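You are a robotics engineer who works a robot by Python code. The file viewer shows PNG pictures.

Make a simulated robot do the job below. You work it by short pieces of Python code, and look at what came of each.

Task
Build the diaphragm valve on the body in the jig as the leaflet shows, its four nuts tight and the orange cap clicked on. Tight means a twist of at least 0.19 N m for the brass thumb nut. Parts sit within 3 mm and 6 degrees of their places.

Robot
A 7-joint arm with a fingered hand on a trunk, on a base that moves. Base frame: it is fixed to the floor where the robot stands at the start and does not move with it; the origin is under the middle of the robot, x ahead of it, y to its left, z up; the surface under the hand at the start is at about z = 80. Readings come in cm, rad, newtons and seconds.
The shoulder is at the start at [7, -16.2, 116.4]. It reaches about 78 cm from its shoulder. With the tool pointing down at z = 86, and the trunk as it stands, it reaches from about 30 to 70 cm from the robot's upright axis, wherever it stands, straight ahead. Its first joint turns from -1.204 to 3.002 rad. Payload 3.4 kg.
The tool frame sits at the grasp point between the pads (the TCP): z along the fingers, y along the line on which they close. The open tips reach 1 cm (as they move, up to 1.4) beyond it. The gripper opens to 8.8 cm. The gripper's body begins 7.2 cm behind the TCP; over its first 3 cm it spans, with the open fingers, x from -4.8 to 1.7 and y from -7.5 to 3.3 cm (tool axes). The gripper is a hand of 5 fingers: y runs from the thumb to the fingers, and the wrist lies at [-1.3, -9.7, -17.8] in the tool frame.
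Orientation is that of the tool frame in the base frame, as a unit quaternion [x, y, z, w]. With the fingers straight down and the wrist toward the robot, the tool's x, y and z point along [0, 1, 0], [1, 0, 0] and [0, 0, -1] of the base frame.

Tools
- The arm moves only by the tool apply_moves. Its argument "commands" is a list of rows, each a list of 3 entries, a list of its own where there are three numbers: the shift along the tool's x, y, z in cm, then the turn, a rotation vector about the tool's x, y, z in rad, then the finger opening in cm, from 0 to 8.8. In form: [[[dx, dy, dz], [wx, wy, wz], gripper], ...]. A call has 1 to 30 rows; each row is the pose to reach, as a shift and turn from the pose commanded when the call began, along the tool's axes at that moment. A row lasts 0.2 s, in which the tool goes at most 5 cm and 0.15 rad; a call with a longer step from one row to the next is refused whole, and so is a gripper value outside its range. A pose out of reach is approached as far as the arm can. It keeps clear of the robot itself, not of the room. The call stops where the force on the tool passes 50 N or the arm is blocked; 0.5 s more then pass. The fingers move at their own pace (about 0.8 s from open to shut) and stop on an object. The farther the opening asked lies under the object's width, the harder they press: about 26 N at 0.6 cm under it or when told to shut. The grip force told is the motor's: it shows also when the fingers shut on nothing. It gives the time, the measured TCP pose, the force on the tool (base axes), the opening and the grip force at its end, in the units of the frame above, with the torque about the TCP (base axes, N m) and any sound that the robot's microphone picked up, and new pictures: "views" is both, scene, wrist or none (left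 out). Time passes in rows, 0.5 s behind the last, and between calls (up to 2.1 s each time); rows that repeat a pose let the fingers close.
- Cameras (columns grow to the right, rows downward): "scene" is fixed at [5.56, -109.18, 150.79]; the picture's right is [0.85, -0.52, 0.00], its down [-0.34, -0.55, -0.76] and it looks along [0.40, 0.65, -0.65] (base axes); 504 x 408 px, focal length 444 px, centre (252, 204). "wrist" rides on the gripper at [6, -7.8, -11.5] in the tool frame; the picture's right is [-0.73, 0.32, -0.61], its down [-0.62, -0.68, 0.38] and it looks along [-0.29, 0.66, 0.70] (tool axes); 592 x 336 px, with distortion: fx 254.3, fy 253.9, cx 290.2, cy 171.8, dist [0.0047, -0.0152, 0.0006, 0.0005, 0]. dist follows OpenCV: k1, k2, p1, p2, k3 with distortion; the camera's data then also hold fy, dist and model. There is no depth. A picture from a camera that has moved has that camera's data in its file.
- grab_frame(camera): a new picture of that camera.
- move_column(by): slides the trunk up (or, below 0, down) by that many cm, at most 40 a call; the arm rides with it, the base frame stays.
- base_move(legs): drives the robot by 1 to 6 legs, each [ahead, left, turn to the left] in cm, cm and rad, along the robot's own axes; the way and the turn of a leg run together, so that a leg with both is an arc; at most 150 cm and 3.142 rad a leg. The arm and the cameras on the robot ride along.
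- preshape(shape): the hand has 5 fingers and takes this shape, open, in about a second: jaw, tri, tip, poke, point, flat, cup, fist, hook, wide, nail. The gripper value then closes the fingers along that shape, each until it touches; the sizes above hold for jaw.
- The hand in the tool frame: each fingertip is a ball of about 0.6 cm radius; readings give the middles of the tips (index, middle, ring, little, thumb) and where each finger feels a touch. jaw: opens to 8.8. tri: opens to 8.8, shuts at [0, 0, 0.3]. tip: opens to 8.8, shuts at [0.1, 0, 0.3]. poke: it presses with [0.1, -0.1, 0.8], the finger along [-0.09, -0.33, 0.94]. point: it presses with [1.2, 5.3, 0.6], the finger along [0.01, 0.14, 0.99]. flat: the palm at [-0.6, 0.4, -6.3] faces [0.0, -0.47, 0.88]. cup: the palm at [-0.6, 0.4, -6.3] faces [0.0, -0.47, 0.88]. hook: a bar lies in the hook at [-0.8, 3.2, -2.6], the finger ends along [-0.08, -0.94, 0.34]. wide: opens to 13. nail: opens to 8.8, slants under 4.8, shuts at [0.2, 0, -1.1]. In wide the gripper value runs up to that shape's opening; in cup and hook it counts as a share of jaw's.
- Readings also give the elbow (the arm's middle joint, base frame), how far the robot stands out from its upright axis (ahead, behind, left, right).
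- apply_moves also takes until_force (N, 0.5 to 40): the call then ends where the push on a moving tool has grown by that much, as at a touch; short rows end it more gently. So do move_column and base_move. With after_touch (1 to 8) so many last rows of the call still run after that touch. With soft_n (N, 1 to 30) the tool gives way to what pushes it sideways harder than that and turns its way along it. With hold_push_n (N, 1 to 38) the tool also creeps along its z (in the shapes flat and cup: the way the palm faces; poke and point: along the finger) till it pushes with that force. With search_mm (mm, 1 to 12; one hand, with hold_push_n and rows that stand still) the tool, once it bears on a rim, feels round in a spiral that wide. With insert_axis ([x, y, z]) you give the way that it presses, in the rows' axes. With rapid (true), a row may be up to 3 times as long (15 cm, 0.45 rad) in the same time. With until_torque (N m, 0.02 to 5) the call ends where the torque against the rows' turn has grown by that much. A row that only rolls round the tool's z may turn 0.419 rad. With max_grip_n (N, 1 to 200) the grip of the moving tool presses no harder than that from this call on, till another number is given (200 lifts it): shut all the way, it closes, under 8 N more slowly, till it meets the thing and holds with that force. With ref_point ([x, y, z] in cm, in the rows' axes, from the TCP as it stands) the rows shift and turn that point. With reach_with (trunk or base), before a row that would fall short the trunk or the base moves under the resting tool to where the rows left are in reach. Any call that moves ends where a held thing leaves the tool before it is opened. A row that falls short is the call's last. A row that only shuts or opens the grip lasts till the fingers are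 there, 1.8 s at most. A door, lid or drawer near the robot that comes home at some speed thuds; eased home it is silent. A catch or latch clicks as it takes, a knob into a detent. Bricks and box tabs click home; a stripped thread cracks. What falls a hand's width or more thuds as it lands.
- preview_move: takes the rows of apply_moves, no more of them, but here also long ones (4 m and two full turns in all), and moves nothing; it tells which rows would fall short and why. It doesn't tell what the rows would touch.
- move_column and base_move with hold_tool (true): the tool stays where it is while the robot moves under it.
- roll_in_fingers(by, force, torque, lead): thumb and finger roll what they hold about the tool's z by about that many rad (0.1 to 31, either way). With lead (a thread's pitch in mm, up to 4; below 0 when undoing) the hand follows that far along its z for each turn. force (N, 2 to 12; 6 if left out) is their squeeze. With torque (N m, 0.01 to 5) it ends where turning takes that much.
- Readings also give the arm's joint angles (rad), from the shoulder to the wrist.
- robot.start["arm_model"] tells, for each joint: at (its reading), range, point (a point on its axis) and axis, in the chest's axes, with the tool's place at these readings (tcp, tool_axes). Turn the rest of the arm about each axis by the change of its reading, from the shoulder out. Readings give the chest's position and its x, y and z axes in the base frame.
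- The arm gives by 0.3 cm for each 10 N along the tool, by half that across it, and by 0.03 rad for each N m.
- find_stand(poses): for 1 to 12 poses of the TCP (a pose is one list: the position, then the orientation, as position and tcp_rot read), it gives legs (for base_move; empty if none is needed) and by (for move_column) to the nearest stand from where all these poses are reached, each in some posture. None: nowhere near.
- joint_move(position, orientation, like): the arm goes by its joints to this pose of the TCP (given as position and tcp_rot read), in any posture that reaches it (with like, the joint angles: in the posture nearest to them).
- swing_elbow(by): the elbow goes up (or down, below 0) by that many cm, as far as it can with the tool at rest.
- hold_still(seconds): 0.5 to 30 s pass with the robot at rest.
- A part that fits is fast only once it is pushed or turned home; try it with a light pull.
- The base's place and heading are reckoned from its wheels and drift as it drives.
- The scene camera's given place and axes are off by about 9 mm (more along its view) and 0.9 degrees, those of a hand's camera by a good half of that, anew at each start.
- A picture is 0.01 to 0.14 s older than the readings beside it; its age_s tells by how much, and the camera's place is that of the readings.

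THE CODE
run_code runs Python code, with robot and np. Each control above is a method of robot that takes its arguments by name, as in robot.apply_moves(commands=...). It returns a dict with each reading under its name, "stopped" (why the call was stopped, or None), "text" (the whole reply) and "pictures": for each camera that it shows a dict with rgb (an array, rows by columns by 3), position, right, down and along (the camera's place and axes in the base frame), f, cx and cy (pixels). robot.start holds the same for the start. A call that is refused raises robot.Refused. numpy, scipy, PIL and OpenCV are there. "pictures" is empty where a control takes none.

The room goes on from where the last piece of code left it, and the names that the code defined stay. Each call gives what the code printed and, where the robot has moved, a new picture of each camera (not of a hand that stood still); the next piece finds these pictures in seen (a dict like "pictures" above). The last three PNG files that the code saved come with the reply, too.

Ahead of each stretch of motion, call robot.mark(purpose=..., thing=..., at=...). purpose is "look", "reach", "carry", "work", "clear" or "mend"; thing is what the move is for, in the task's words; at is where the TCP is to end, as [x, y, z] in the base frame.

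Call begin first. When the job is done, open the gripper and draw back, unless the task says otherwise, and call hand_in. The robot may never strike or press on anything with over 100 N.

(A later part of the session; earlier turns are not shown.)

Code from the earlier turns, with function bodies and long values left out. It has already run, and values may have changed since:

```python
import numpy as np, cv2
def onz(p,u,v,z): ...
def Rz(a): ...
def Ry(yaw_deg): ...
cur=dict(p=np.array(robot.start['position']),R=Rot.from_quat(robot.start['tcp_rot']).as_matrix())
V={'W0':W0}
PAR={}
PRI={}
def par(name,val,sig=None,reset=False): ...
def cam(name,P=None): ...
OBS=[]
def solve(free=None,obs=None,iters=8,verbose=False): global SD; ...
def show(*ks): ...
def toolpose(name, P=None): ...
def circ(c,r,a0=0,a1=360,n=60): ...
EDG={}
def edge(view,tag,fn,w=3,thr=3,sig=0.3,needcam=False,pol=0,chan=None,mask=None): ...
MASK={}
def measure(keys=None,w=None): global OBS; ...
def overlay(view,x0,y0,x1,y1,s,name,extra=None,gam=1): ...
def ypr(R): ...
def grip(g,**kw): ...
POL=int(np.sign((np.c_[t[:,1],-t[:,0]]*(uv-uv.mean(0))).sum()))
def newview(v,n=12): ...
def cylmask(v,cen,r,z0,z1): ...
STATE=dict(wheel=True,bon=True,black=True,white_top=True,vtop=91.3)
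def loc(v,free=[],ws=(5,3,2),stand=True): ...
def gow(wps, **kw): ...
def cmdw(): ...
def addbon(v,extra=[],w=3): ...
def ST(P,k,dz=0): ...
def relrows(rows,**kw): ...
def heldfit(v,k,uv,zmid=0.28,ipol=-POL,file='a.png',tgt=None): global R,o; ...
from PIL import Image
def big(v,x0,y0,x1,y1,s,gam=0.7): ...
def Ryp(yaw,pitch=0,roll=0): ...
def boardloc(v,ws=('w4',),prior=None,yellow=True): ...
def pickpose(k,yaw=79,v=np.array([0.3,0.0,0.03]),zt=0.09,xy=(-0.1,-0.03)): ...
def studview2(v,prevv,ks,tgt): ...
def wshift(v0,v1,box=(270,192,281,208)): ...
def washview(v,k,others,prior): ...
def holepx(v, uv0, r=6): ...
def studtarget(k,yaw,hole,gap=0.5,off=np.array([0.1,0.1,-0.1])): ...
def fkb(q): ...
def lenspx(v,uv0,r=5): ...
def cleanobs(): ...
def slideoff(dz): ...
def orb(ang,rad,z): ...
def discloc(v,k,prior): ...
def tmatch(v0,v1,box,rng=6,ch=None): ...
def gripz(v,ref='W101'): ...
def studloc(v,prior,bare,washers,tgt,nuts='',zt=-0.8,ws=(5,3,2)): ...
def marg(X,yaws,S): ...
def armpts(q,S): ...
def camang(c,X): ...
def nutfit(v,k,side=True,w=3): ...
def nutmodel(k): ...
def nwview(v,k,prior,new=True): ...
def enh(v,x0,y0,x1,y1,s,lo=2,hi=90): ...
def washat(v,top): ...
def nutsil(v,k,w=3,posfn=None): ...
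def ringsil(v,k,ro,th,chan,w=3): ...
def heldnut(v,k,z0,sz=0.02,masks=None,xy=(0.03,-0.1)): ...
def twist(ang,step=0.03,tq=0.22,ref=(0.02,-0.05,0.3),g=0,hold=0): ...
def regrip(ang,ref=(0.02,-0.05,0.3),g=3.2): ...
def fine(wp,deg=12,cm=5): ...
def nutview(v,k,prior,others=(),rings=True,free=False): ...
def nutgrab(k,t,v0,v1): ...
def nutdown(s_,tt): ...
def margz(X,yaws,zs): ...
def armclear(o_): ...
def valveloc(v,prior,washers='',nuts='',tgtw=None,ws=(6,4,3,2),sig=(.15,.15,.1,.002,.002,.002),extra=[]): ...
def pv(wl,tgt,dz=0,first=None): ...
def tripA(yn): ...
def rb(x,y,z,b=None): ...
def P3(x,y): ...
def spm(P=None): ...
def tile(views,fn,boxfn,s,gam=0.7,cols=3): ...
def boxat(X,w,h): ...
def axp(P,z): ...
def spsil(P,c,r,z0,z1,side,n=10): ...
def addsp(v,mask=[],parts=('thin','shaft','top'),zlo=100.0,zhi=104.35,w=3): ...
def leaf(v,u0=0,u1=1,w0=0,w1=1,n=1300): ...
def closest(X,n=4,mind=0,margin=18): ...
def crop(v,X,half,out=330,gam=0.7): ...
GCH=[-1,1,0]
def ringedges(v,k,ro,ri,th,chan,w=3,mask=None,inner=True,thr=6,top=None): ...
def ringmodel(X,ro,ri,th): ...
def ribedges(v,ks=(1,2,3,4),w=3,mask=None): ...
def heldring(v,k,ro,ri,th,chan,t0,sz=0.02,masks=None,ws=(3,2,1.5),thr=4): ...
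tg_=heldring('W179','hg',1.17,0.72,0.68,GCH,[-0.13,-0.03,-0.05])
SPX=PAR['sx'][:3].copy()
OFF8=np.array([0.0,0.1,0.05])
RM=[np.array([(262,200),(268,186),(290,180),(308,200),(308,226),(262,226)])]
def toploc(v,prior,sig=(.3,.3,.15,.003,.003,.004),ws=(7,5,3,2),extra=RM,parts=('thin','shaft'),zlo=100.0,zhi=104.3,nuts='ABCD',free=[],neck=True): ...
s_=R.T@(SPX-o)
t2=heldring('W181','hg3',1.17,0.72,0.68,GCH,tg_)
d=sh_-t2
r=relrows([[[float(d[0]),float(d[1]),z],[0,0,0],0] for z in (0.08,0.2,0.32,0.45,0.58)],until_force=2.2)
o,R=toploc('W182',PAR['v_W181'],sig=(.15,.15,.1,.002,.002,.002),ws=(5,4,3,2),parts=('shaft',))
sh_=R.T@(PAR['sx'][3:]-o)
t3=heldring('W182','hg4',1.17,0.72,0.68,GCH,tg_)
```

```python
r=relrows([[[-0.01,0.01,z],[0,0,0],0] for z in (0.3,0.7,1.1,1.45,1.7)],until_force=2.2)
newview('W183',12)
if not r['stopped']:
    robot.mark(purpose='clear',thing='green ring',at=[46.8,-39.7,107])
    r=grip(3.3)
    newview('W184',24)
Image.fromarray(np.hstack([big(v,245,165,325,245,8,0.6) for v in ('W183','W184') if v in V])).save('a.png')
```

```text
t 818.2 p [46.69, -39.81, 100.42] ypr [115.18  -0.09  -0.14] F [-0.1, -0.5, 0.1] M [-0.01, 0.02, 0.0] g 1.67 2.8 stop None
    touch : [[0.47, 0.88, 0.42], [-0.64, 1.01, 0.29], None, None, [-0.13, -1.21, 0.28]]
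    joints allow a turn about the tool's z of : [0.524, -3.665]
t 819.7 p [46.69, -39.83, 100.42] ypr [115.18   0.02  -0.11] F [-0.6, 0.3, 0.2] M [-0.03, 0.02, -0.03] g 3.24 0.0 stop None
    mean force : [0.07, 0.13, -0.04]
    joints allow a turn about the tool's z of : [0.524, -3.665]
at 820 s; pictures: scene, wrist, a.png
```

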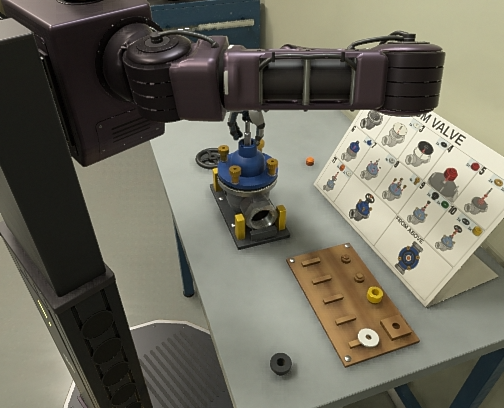

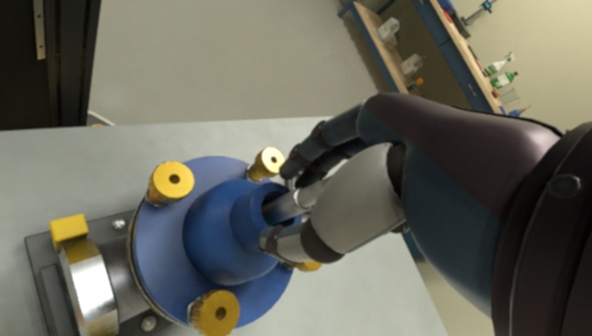

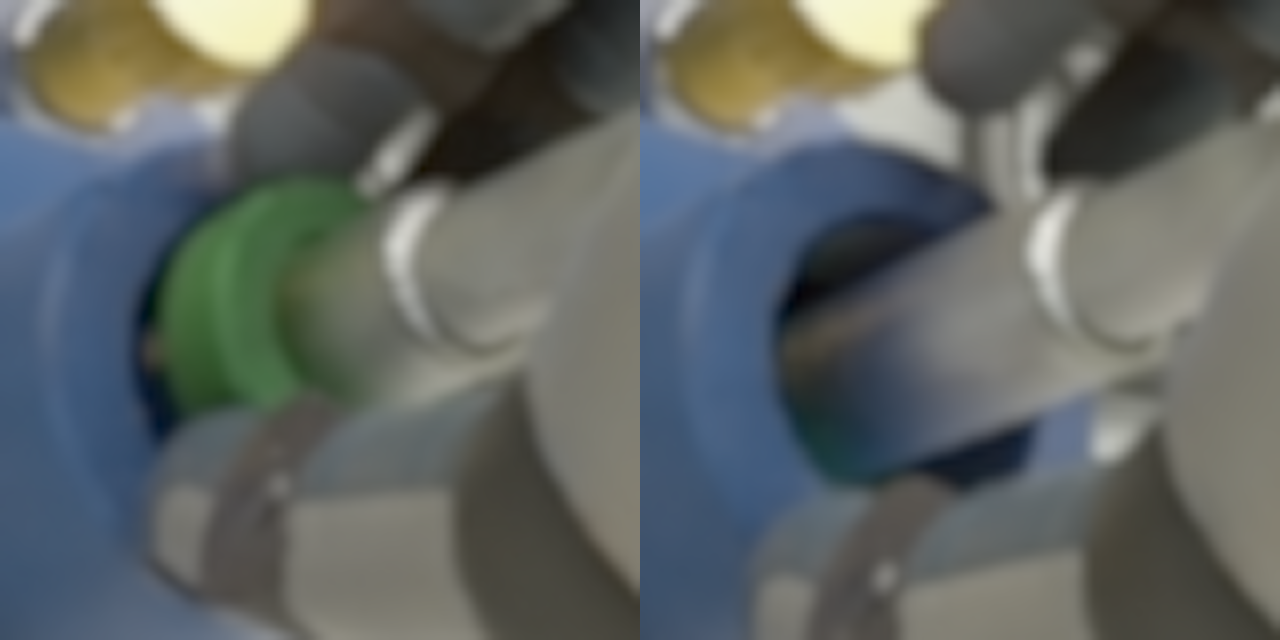

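```python
cs=cam('S175')
X0=onz(cs,280.3,361.2,82.4); print(X0)
par('gl',[X0[0],X0[1],82.4],[.5,.5,.4],reset=True); par('gld',[1.8,0.73,0.8,1.2],[.2,.1,.2,.15],reset=True)
def glmodel(k='gl',zb=None):
    X=PAR[k][:3]; d=PAR['gld']; zb=zb or X[2]-(PAR['gl'][2]-80.25)
    return [circ(X,d[0],0,359),circ(X,d[1],0,359),circ(X-[0,0,d[2]],d[0],0,359),circ([X[0],X[1],zb],d[3],0,359)]
GV=['W135','W148','W169','S175','W172','W140']
Image.fromarray(tile(GV,glmodel,boxat(PAR['gl']-[0,0,1],56,56),8)).save('a.png')
```

```text
[ 30.55356532 -77.44716303  82.4       ]
at 820 s; pictures: t.png, a.png
```

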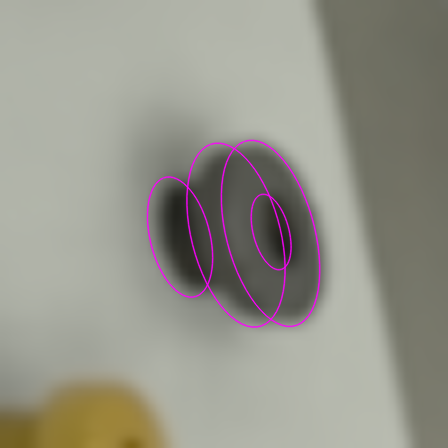

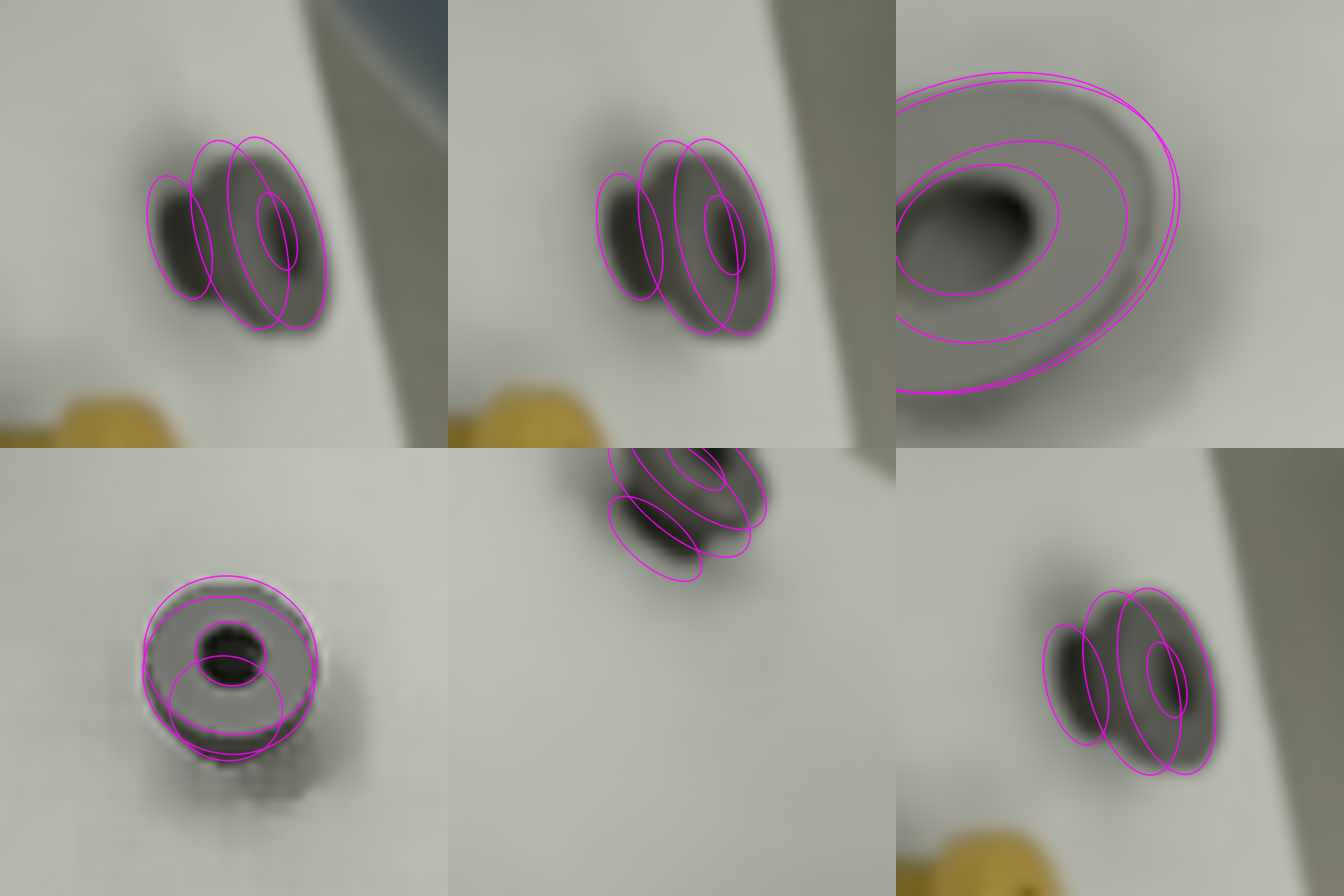

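```python
PAR['gl'][:]=[30.42,-77.55,82.37]; PAR['gld'][:]=[1.75,0.73,0.75,1.2]; GL=PAR['gl'].copy()
p,R=cmdw()
for yg in (85,95,105,115):
    wl=[(p+[0,0,6.3],115),(p+[-2,-8,6],112),(GL+[1,2,10],yg),(GL+[0,0,3],yg),(GL,yg),(GL+[0,0,8],yg),(SPX+[-2,-8,4],115),(SPX+[0,0,3.2],115),(SPX+[0,0,-4.5],115)]
    print(yg,pv(wl,cur['r']['robot x, y, heading'],0)[1].split('\n')[0][:230])
```

```text
85 would fall short: row 3, 4, 9, 10 (row 3: joint 4 at its end (1 is at the shoulder); short by 13.9 cm and 0.192 rad; another posture of the arm reaches the last pose; with reach_with the robot looks for a place from which the rows
95 would fall short: row 3, 7 (row 3: joint 4 at its end (1 is at the shoulder); short by 30.4 cm and 0.279 rad; another posture of the arm reaches the last pose; with reach_with the robot looks for a place from which the rows are in
105 would fall short: row 3, 7 (row 3: joint 4 at its end (1 is at the shoulder); short by 30.2 cm and 0.105 rad; another posture of the arm reaches the last pose; with reach_with the robot looks for a place from which the rows are in
115 would fall short: row 3 (row 3: joint 4 at its end (1 is at the shoulder); short by 27.9 cm and 0.035 rad; another posture of the arm reaches the last pose; with reach_with the robot looks for a place from which the rows are in re
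at 820 s; pictures: scene, wrist
```

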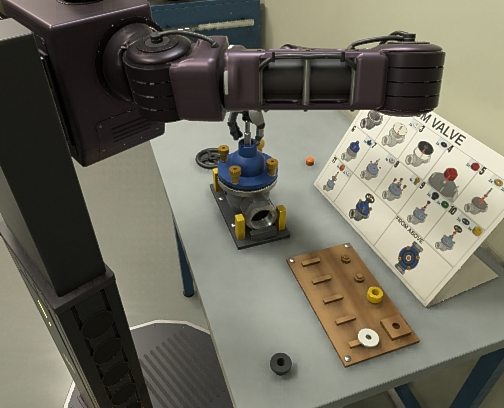

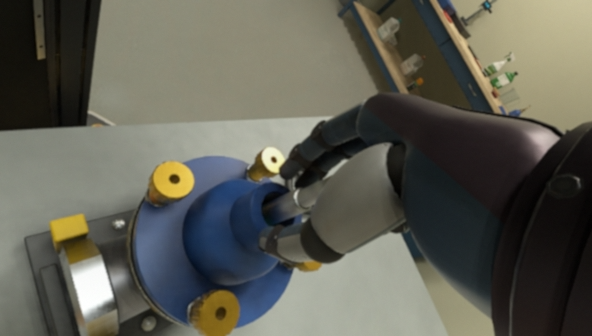

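```python
for yg in (95,105,115):
  for mid in ([45,-62,99],[48,-64,99]):
    wl=[(p+[0,0,6.1],115),(p+[0.5,-6,6.1],115),(mid,115),(GL+[3,1,8],yg),(GL+[0,0,3],yg),(GL,yg),(GL+[0,0,4],yg),(GL+[5,2,9],yg),(mid,115),(SPX+[0.5,-6,3.4],118),(SPX+[0,0,3.1],118),(SPX+[0,0,-4.5],118)]
    print(yg,mid,pv(wl,cur['r']['robot x, y, heading'],0)[1].split('\n')[0][:200])
```

```text
95 [45, -62, 99] every row is in reach
95 [48, -64, 99] every row is in reach
105 [45, -62, 99] every row is in reach
105 [48, -64, 99] every row is in reach
115 [45, -62, 99] every row is in reach
115 [48, -64, 99] every row is in reach
at 820 s; pictures: scene, wrist
```

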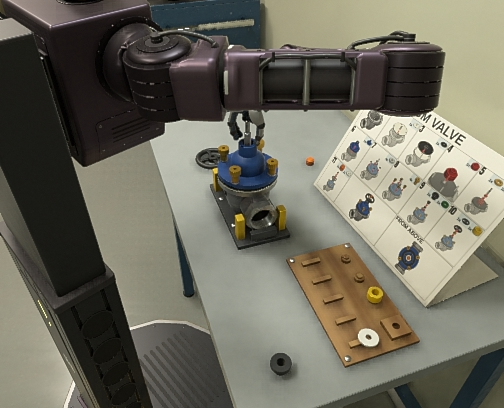

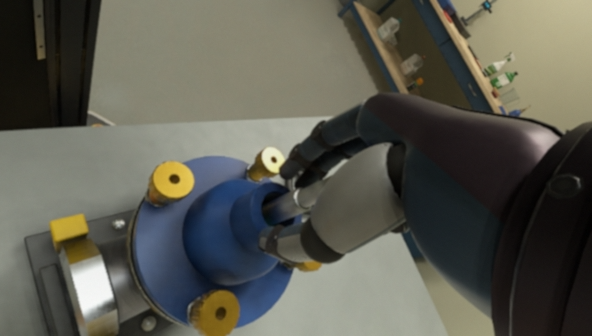

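```python
p,R=cmdw()
robot.mark(purpose='reach',thing='black gland',at=[30.7,-77.8,82.4])
wp=[(p+[0,0,6.6],Ry(115),3.6),(p+[0.5,-6,6.3],Ry(115),4.0),(np.array([45,-62,99.]),Ry(115),4.8),(GL+[3,1,8],Ry(115),5.2),(GL+[-0.2,0.3,2.2],Ry(115),5.2)]
r=gow(wp,v=4.0,rnd=1.2)
newview('W185',24); v='W185'
overlay(v,180,150,340,290,7,'a.png',extra=glmodel(),gam=0.7)
```

```text
t 824.0 p [30.57, -77.69, 84.36] ypr [115.18   0.02  -0.11] F [-0.3, 0.9, -0.5] M [0.03, 0.02, -0.01] g 5.15 0.0 stop None
    joints allow a turn about the tool's z of : [1.571, -2.094]
at 824 s; pictures: scene, wrist, a.png
```

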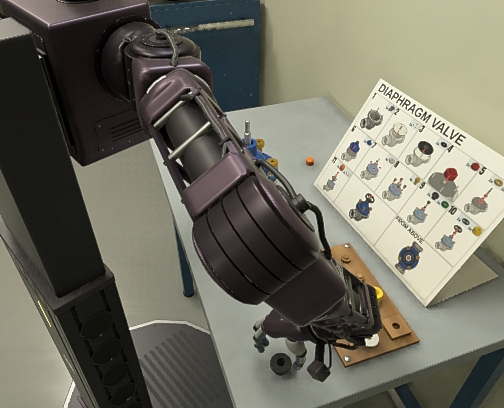

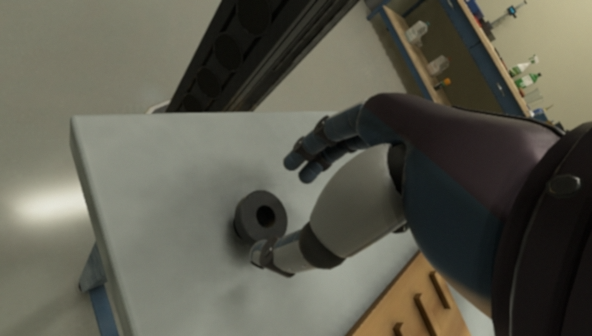

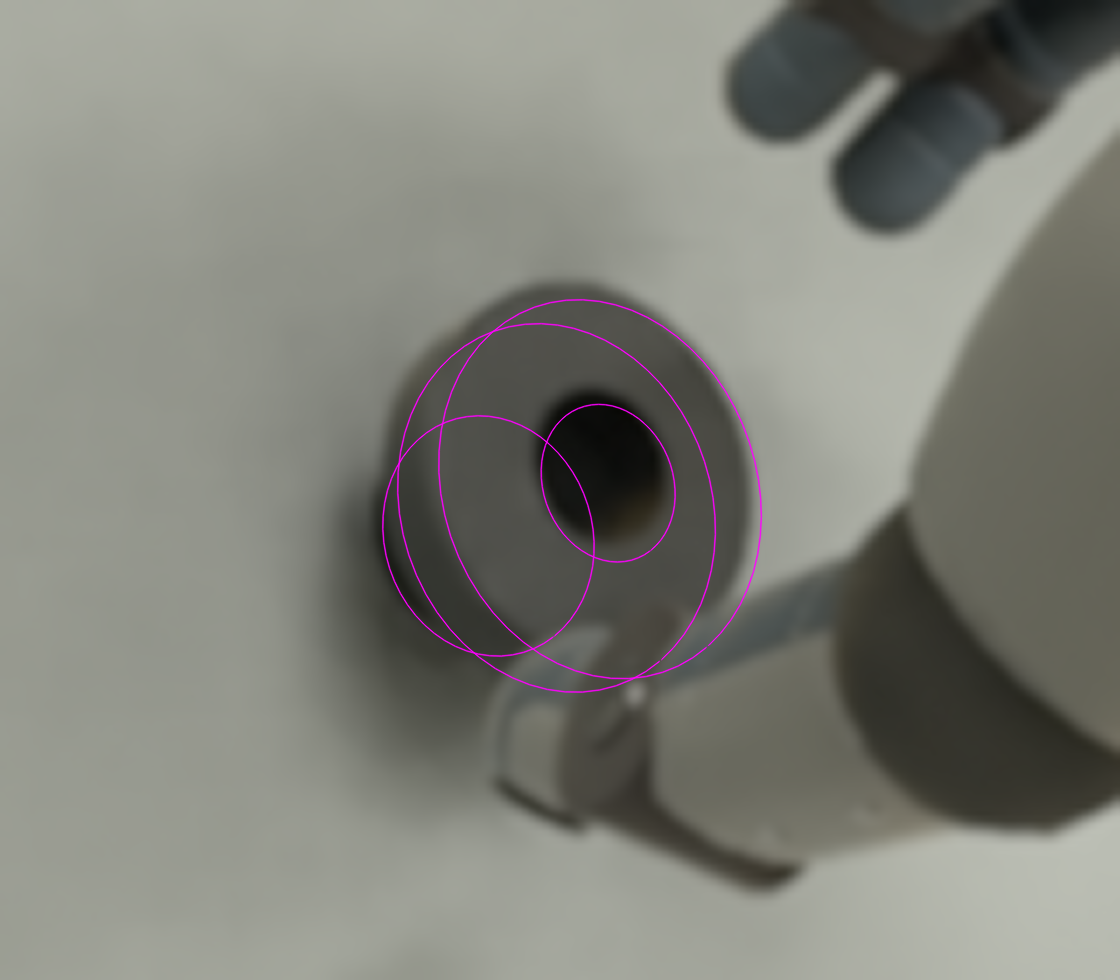

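```python
ZT=80.3
def gledges(v,k='gl',mask=None,w=3,hole=True,zb=None):
    a=camang(cam(v),PAR[k][:3])
    edge(v,k+'_f',lambda P:circ(P[k][:3]-[0,0,0.03],P['gld'][0],a+95,a+265,24),w=w,thr=6,pol=-POL*-1,mask=mask)
    if hole: edge(v,k+'_i',lambda P:circ(P[k][:3],P['gld'][1],n=24),w=w,thr=6,pol=POL,mask=mask)
    for sd in (1,-1): edge(v,k+'_n%d'%sd,(lambda P,sd=sd:circ(P[k][:3]-[0,0,P['gld'][2]-0.03],P['gld'][0],*sorted((a+sd*42,a+sd*80)),8)),w=w,thr=6,pol=POL,mask=mask)
    edge(v,k+'_b',lambda P:circ([P[k][0],P[k][1],ZT if zb is None else P[k][2]-zb],P['gld'][3],a-45,a+45,10),w=w,thr=4,pol=POL,mask=mask)
for k in list(EDG):
    if k[1].startswith('gl_'): del EDG[k]
v='W185'; PRI['v_'+v]=(np.array([0.1,-0.2,0.1,0,-0.003,0]),np.array([.25,.25,.05,.003,.003,.003])); PAR['v_'+v][:]=PRI['v_'+v][0]
def gledges(v,k='gl',mask=None,w=3,hole=True,zb=None):
    a=camang(cam(v),PAR[k][:3])
    edge(v,k+'_f',lambda P:circ(P[k][:3]-[0,0,0.03],P['gld'][0],a+95,a+265,24),w=w,thr=6,pol=POL,mask=mask)
    if hole: edge(v,k+'_i',lambda P:circ(P[k][:3],P['gld'][1],n=24),w=w,thr=6,pol=POL,mask=mask)
    for sd in (1,-1): edge(v,k+'_n%d'%sd,(lambda P,sd=sd:circ(P[k][:3]-[0,0,P['gld'][2]-0.03],P['gld'][0],*sorted((a+sd*42,a+sd*80)),8)),w=w,thr=6,pol=POL,mask=mask)
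    edge(v,k+'_b',lambda P:circ([P[k][0],P[k][1],ZT if zb is None else P[k][2]-zb],P['gld'][3],a-45,a+45,10),w=w,thr=4,pol=POL,mask=mask)
gledges('W185'); gledges('S175'); gledges('W169')
for vv_ in ('W135','W148','W140'): gledges(vv_,hole=False)
GV=['W135','W148','W169','S175','W185','W140']
for w in (4,3,2):
    measure(lambda k:k[1].startswith('gl_'),w=w); solve(free=['gl','gld','v_W185'],obs=[o_ for o_ in OBS if o_['tag'].startswith('gl_')])
show('gl','gld','v_W185')
o,R=toolpose('W185'); t=R.T@(PAR['gl']-o); print(t)
Image.fromarray(tile(GV,glmodel,boxat(PAR['gl']-[0,0,1],70,70),6)).save('a.png')
```

```text
fit: n 311 median|r| 0.228
fit: n 312 median|r| 0.226
fit: n 312 median|r| 0.226
gl [ 30.462 -77.583  82.476] +- [0.006 0.006 0.01 ]
gld [1.765 0.704 0.781 1.172] +- [0.006 0.004 0.021 0.009]
v_W185 [ 0.1882  0.0021  0.0289  0.0008 -0.0025 -0.    ] +- [0.049 0.052 0.038 0.003 0.003 0.003]
[ 0.05231074 -0.3267529   1.95774484]
at 824 s; pictures: t.png, a.png
```

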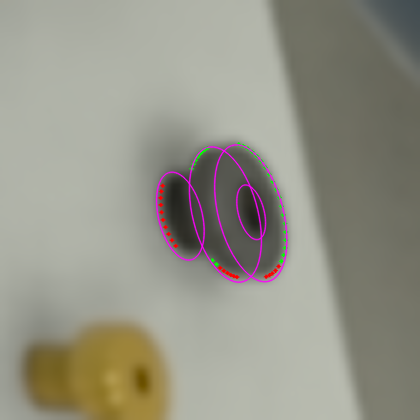

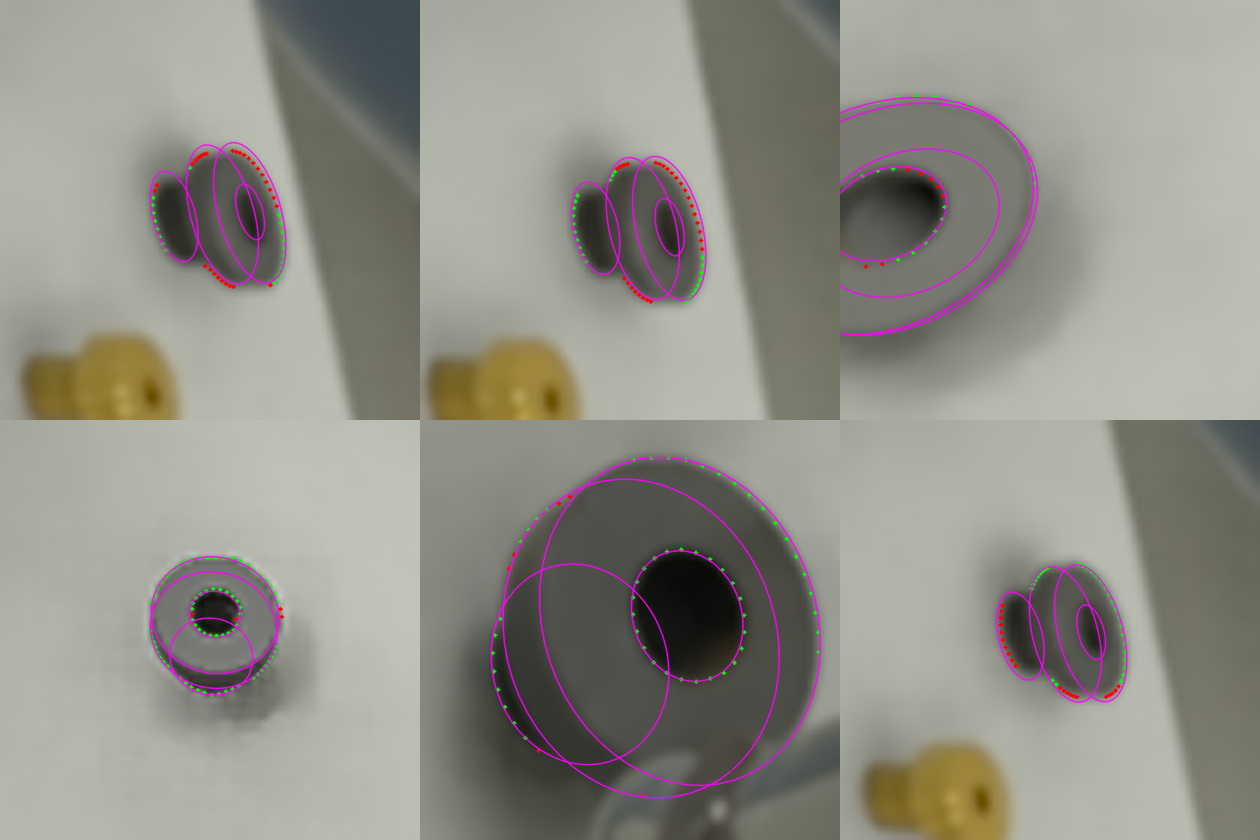

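```python
d=t-[-0.08,-0.04,-0.08]
r=relrows([[[float(d[0]),float(d[1]),float(d[2]*f)],[0,0,0],g] for f,g in ((0.4,5.0),(0.8,4.6),(1,4.3))])
r=grip(0,max_grip_n=4); print(r['fingertips'])
newview('W186',24); v='W186'; PAR['v_'+v][:]=PAR['v_W185']
GH=PAR['gl'][2]-ZT; print(GH)
TM=[np.array([(255,236),(262,220),(280,213),(315,213),(315,255),(255,255)])]
def heldgl(v,k,t0,sz=0.02,masks=TM):
    o,R=toolpose(v); par(k,o+R@np.array(t0,float),[.3,.3,sz],reset=True)
    m0=MASK[v]; MASK[v]=masks; gledges(v,k,zb=GH)
    for w in (3,2,1.5): measure(lambda q:q[0]==v and q[1].startswith(k+'_'),w=w); solve(free=[k])
    MASK[v]=m0; return R.T@(PAR[k]-o)
tg_=heldgl(v,'hl',[-0.08,-0.04,-0.08],0.08); print(tg_)
overlay(v,240,165,330,255,11,'a.png',extra=glmodel('hl',PAR['hl'][2]-GH),gam=0.55)
```

```text
t 825.0 p [30.82, -77.83, 82.27] ypr [115.07   0.02  -0.11] F [0.6, -0.6, 0.2] M [-0.01, 0.02, -0.03] g 4.3 0.0 stop None
    joints allow a turn about the tool's z of : [0.698, -2.443]
t 826.3 p [30.8, -77.82, 82.29] ypr [115.18   0.02  -0.11] F [-1.1, 0.1, -0.5] M [0.0, 0.04, 0.02] g 2.9 3.4 stop None
    mean force : [0.02, -0.1, 0.24]
    touch : [[0.62, 1.48, 0.29], [-0.5, 1.58, 0.3], None, None, [0.09, -1.76, 0.33]]
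    joints allow a turn about the tool's z of : [0.698, -2.443]
[[0.8, 1.88, 0.31], [-0.69, 1.94, 0.27], [-2.12, -0.56, -5.11], [-2.98, -0.55, -5.58], [-0.04, -2.26, 0.3]]
2.175516439463891
fit: n 41 median|r| 0.15
fit: n 45 median|r| 0.206
fit: n 44 median|r| 0.227
[ 0.08270689 -0.01965094 -0.11351336]
at 826 s; pictures: scene, wrist, a.png
```

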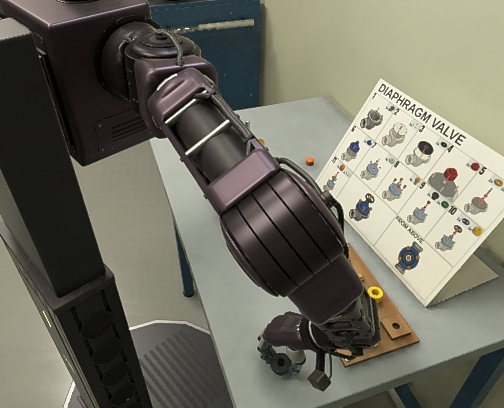

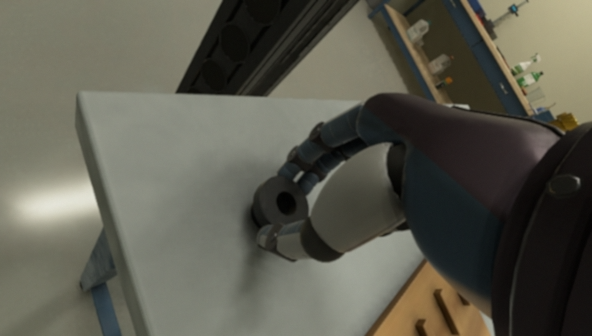

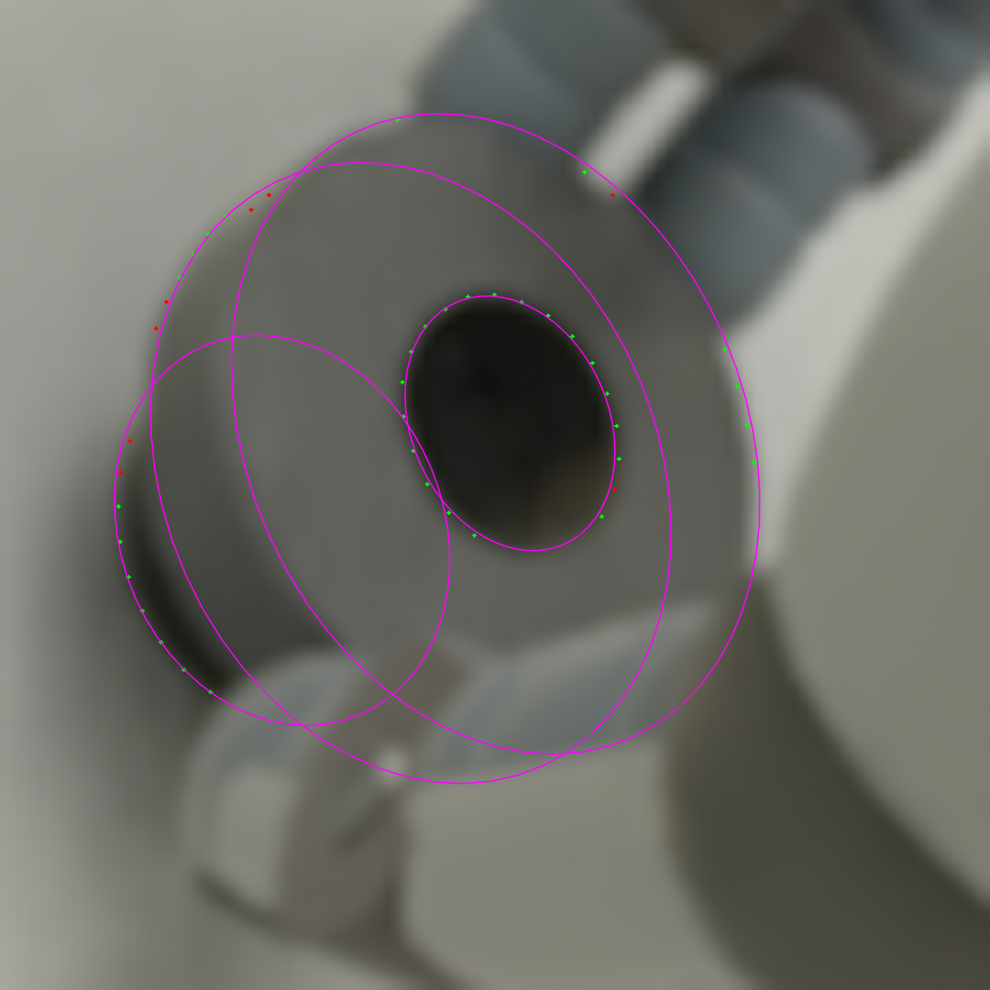

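```python
p,R=cmdw()
robot.mark(purpose='carry',thing='black gland',at=[46.8,-39.6,100.2])
tgt_=SPX-Ry(118)@tg_+[0,0,GH+0.9]+OFF8+[0,0.05,0]
wp=[(p+[0,0,0.8],R,0),(p+[0,0,4],R,0),(GL+[5,2,9],Ry(115),0),(np.array([45,-62,100.]),Ry(115),0),(tgt_+[0.7,-7,0.3],Ry(118),0),(tgt_+[0,-1.5,0.3],Ry(118),0),(tgt_,Ry(118),0)]
r=gow(wp,v=3.3,rnd=2.5)
newview('W187',24); v='W187'
RG=[np.array([(247,215),(252,188),(275,172),(300,176),(315,205),(312,240),(255,240)])]
o,R=toploc(v,PAR['v_W180'],extra=RG)
s_=R.T@(SPX-o); sh_=R.T@(PAR['sx'][3:]-o); print(s_,sh_,ypr(R))
t2=heldgl(v,'hl2',tg_); print(t2)
overlay(v,130,120,350,320,5,'a.png',extra=spm()+glmodel('hl2',PAR['hl2'][2]-GH),gam=0.6)
```

```text
t 831.2 p [46.93, -39.55, 107.44] ypr [117.88   0.17  -0.19] F [-0.3, 0.2, -0.7] M [0.06, 0.04, 0.01] g 2.81 3.0 stop None
    touch : [[0.63, 1.55, 0.41], [-0.5, 1.6, 0.21], None, None, [0.11, -1.87, 0.29]]
    joints allow a turn about the tool's z of : [0.524, -2.967]
fit: n 286 median|r| 0.231
fit: n 289 median|r| 0.169
fit: n 322 median|r| 0.204
fit: n 322 median|r| 0.203
v_W187 [-0.0468 -0.067   0.0267 -0.0045  0.0001  0.0022] +- [0.019 0.024 0.016 0.001 0.001 0.001]
[ 0.10253697 -0.07472616  2.79268106] [ 0.12898481 -0.08479107  5.62782532] [117.71   0.34  -0.21]
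fit: n 43 median|r| 0.184
fit: n 43 median|r| 0.197
fit: n 43 median|r| 0.198
[ 0.06451883 -0.04512327 -0.11133792]
at 831 s; pictures: scene, wrist, a.png
```

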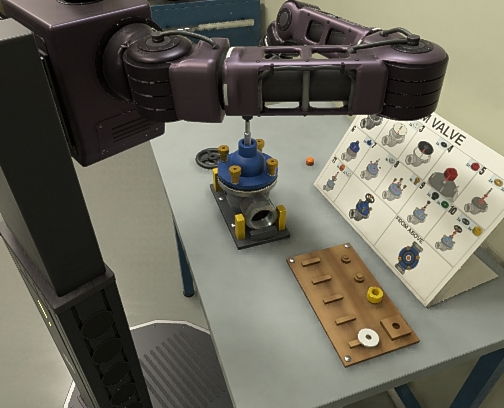

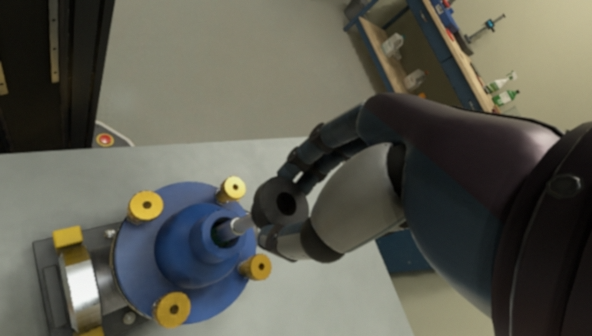

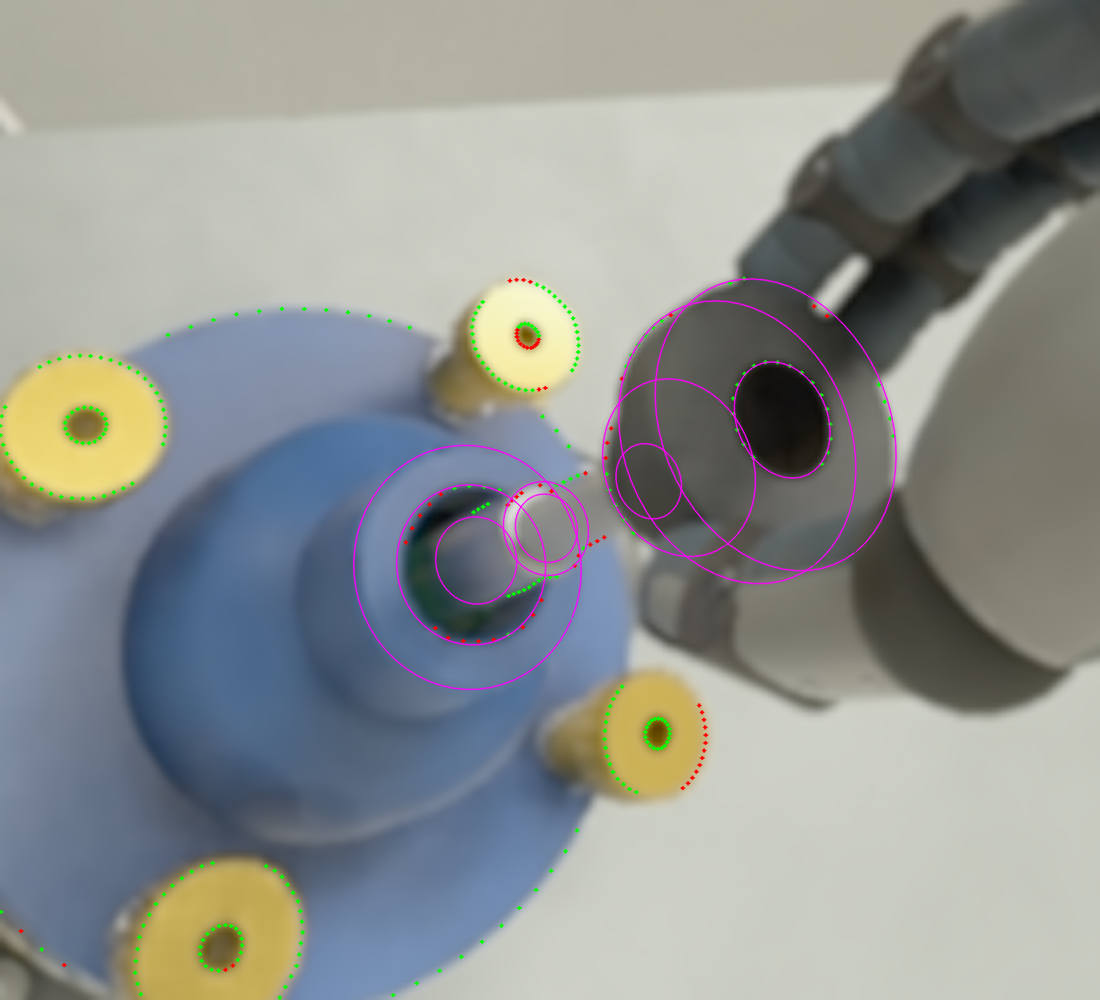

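```python
d=sh_-t2; d0=s_-t2
r=relrows([[[float(d0[0]),float(d0[1]),0.5],[0,0,0],0],[[float(d0[0]),float(d0[1]),1.0],[0,0,0],0],[[float(d0[0]),float(d0[1]),1.8],[0,0,0],0],[[float(d[0]),float(d[1]),2.7],[0,0,0],0],[[float(d[0]),float(d[1]),float(d[2]-GH-0.3)],[0,0,0],0]],until_force=2.5)
newview('W188',24); v='W188'
o,R=toploc(v,PAR['v_W187'],sig=(.15,.15,.1,.002,.002,.002),ws=(5,4,3,2),parts=('shaft',),extra=RG)
sh_=R.T@(PAR['sx'][3:]-o); print(sh_,ypr(R))
t2=heldgl(v,'hl3',tg_); print(t2)
overlay(v,205,160,335,275,8,'a.png',extra=spm()+glmodel('hl3',PAR['hl3'][2]-GH),gam=0.6)
```

```text
t 833.3 p [46.99, -39.66, 104.17] ypr [117.88   0.17  -0.19] F [-0.4, 0.4, -1.4] M [-0.05, -0.01, 0.04] g 2.81 3.1 stop None
    touch : [[0.63, 1.53, 0.41], [-0.49, 1.62, 0.3], None, None, [0.09, -1.82, 0.39]]
    joints allow a turn about the tool's z of : [0.524, -3.142]
fit: n 249 median|r| 0.229
fit: n 248 median|r| 0.224
fit: n 251 median|r| 0.221
fit: n 251 median|r| 0.222
v_W188 [-0.001  -0.0829 -0.0296 -0.0044 -0.      0.0019] +- [0.02  0.019 0.014 0.001 0.001 0.001]
[ 0.10598376 -0.01028001  2.41249638] [117.73   0.36  -0.07]
fit: n 35 median|r| 0.26
fit: n 36 median|r| 0.239
fit: n 35 median|r| 0.218
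[ 0.07477934 -0.04382127 -0.118043  ]
at 833 s; pictures: scene, wrist, a.png
```

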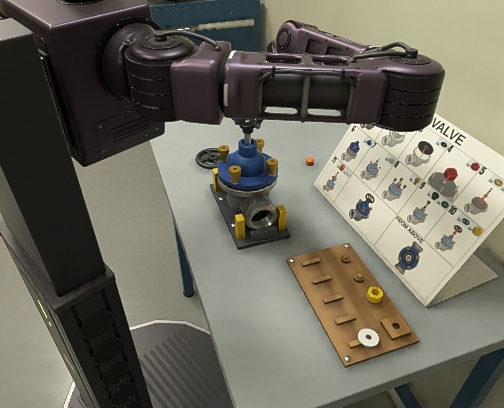

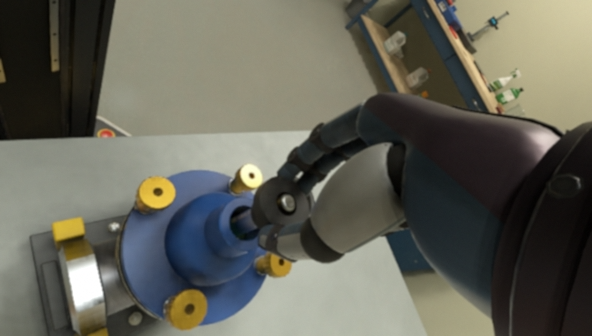

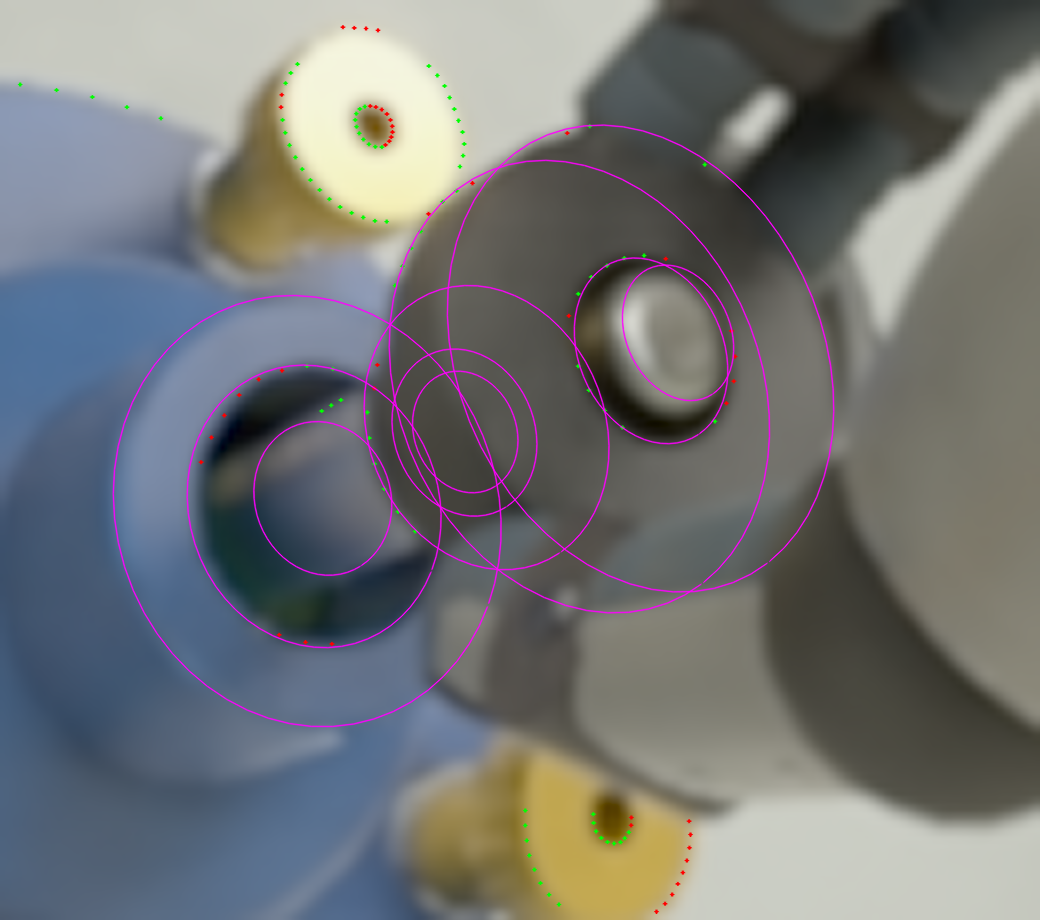

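```python
d=sh_-t2
r=relrows([[[float(d[0]),float(d[1]),z],[0,0,0],0] for z in (0.15,0.3,0.43,0.56,0.7)],until_force=2.2)
newview('W189',24); v='W189'
o,R=toploc(v,PAR['v_W188'],sig=(.15,.15,.1,.002,.002,.002),ws=(5,4,3,2),parts=(),extra=RG)
sh_=R.T@(PAR['sx'][3:]-o); print(sh_,ypr(R))
t3=heldgl(v,'hl4',tg_); print(t3)
Image.fromarray(np.hstack([big(v,240,165,320,245,8,0.6) for v in ('W188','W189')])).save('a.png')
```

```text
t 834.6 p [46.82, -39.58, 103.69] ypr [117.88   0.17  -0.19] F [-0.3, -0.8, -0.3] M [-0.03, -0.01, 0.02] g 2.81 3.4 stop None
    touch : [[0.58, 1.46, 0.42], [-0.53, 1.54, 0.27], None, None, [0.12, -1.79, 0.26]]
    joints allow a turn about the tool's z of : [0.524, -3.142]
fit: n 242 median|r| 0.253
fit: n 240 median|r| 0.228
fit: n 240 median|r| 0.228
fit: n 240 median|r| 0.228
v_W189 [-0.0129 -0.1297 -0.1235 -0.0036  0.001   0.0019] +- [0.021 0.018 0.014 0.001 0.001 0.001]
[ 0.00878941 -0.09662731  1.78608232] [117.71   0.4   -0.08]
fit: n 32 median|r| 0.22
fit: n 31 median|r| 0.19
fit: n 31 median|r| 0.19
[ 0.07030158 -0.05108419 -0.10555297]
at 835 s; pictures: scene, wrist, a.png
```

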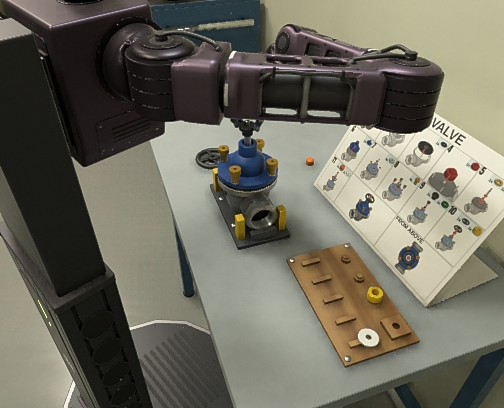

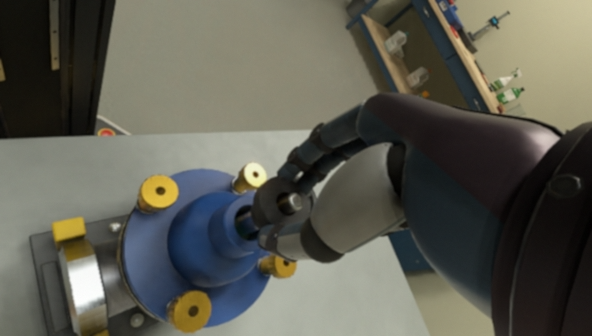

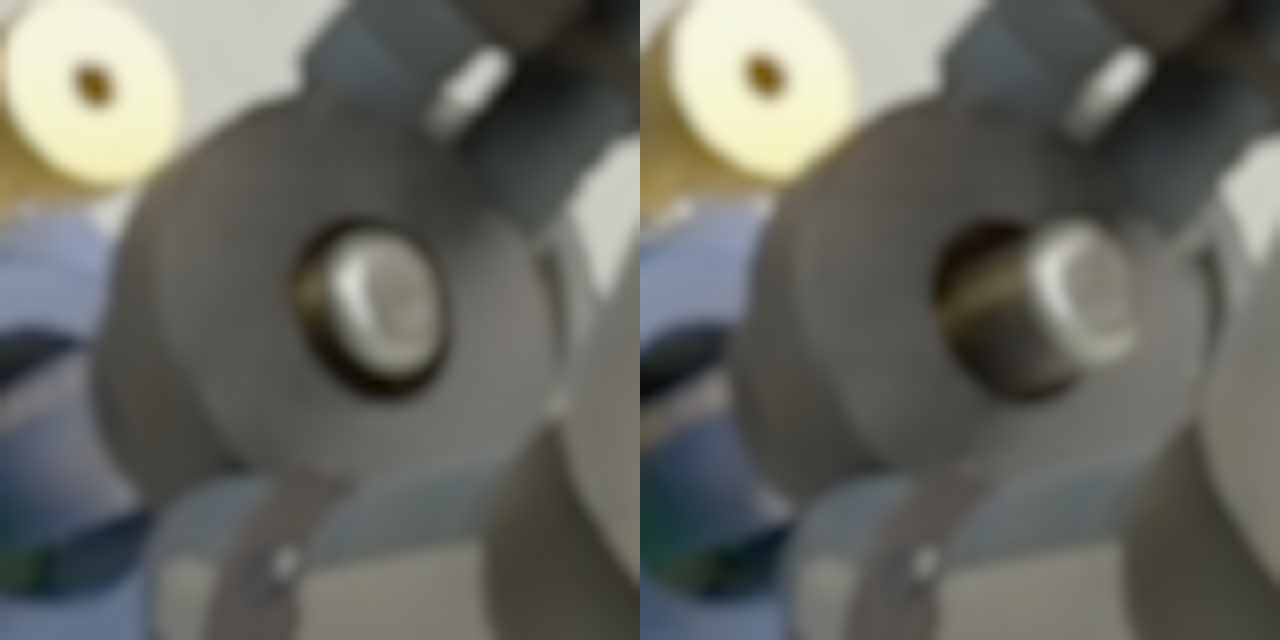

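```python
r=relrows([[[-0.04,-0.04,z],[0,0,0],0] for z in (0.5,1.1,1.7,2.05,2.3,2.6,2.95,3.2,3.35,3.47)],until_force=2.2)
newview('W190',24); v='W190'
o,R=toploc(v,PAR['v_W189'],sig=(.15,.15,.1,.002,.002,.002),ws=(5,4,3,2),parts=(),extra=RG)
print(o,ypr(R),r['fingertips'])
t3=heldgl(v,'hl5',tg_); print(t3,PAR['hl5'])
Image.fromarray(big(v,220,160,330,255,9,0.6)).save('a.png')
```

```text
t 837.2 p [47.0, -39.6, 100.17] ypr [117.88   0.17  -0.19] F [0.9, 1.1, -0.3] M [0.0, -0.04, -0.03] g 2.81 3.2 stop None
    touch : [[0.57, 1.47, 0.36], [-0.49, 1.63, 0.33], None, None, [0.19, -1.82, 0.31]]
    joints allow a turn about the tool's z of : [0.524, -3.316]
fit: n 185 median|r| 0.214
fit: n 191 median|r| 0.221
fit: n 189 median|r| 0.215
fit: n 185 median|r| 0.203
v_W190 [ 0.0061 -0.1314 -0.0579 -0.0029  0.0022  0.0021] +- [0.018 0.014 0.011 0.001 0.001 0.001]
[ 46.5556118  -39.42956138 100.12108075] [117.74   0.18  -0.09] [[0.7, 2.06, 0.48], [-0.69, 1.94, 0.27], [-2.14, -0.52, -5.12], [-3.02, -0.56, -5.77], [-0.03, -2.38, 0.23]]
fit: n 27 median|r| 1.16
fit: n 21 median|r| 0.48
fit: n 18 median|r| 0.403
[ 0.1255534   0.15856445 -0.11463705] [ 46.37035842 -39.347429   100.23502569]
at 837 s; pictures: scene, wrist, a.png
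```

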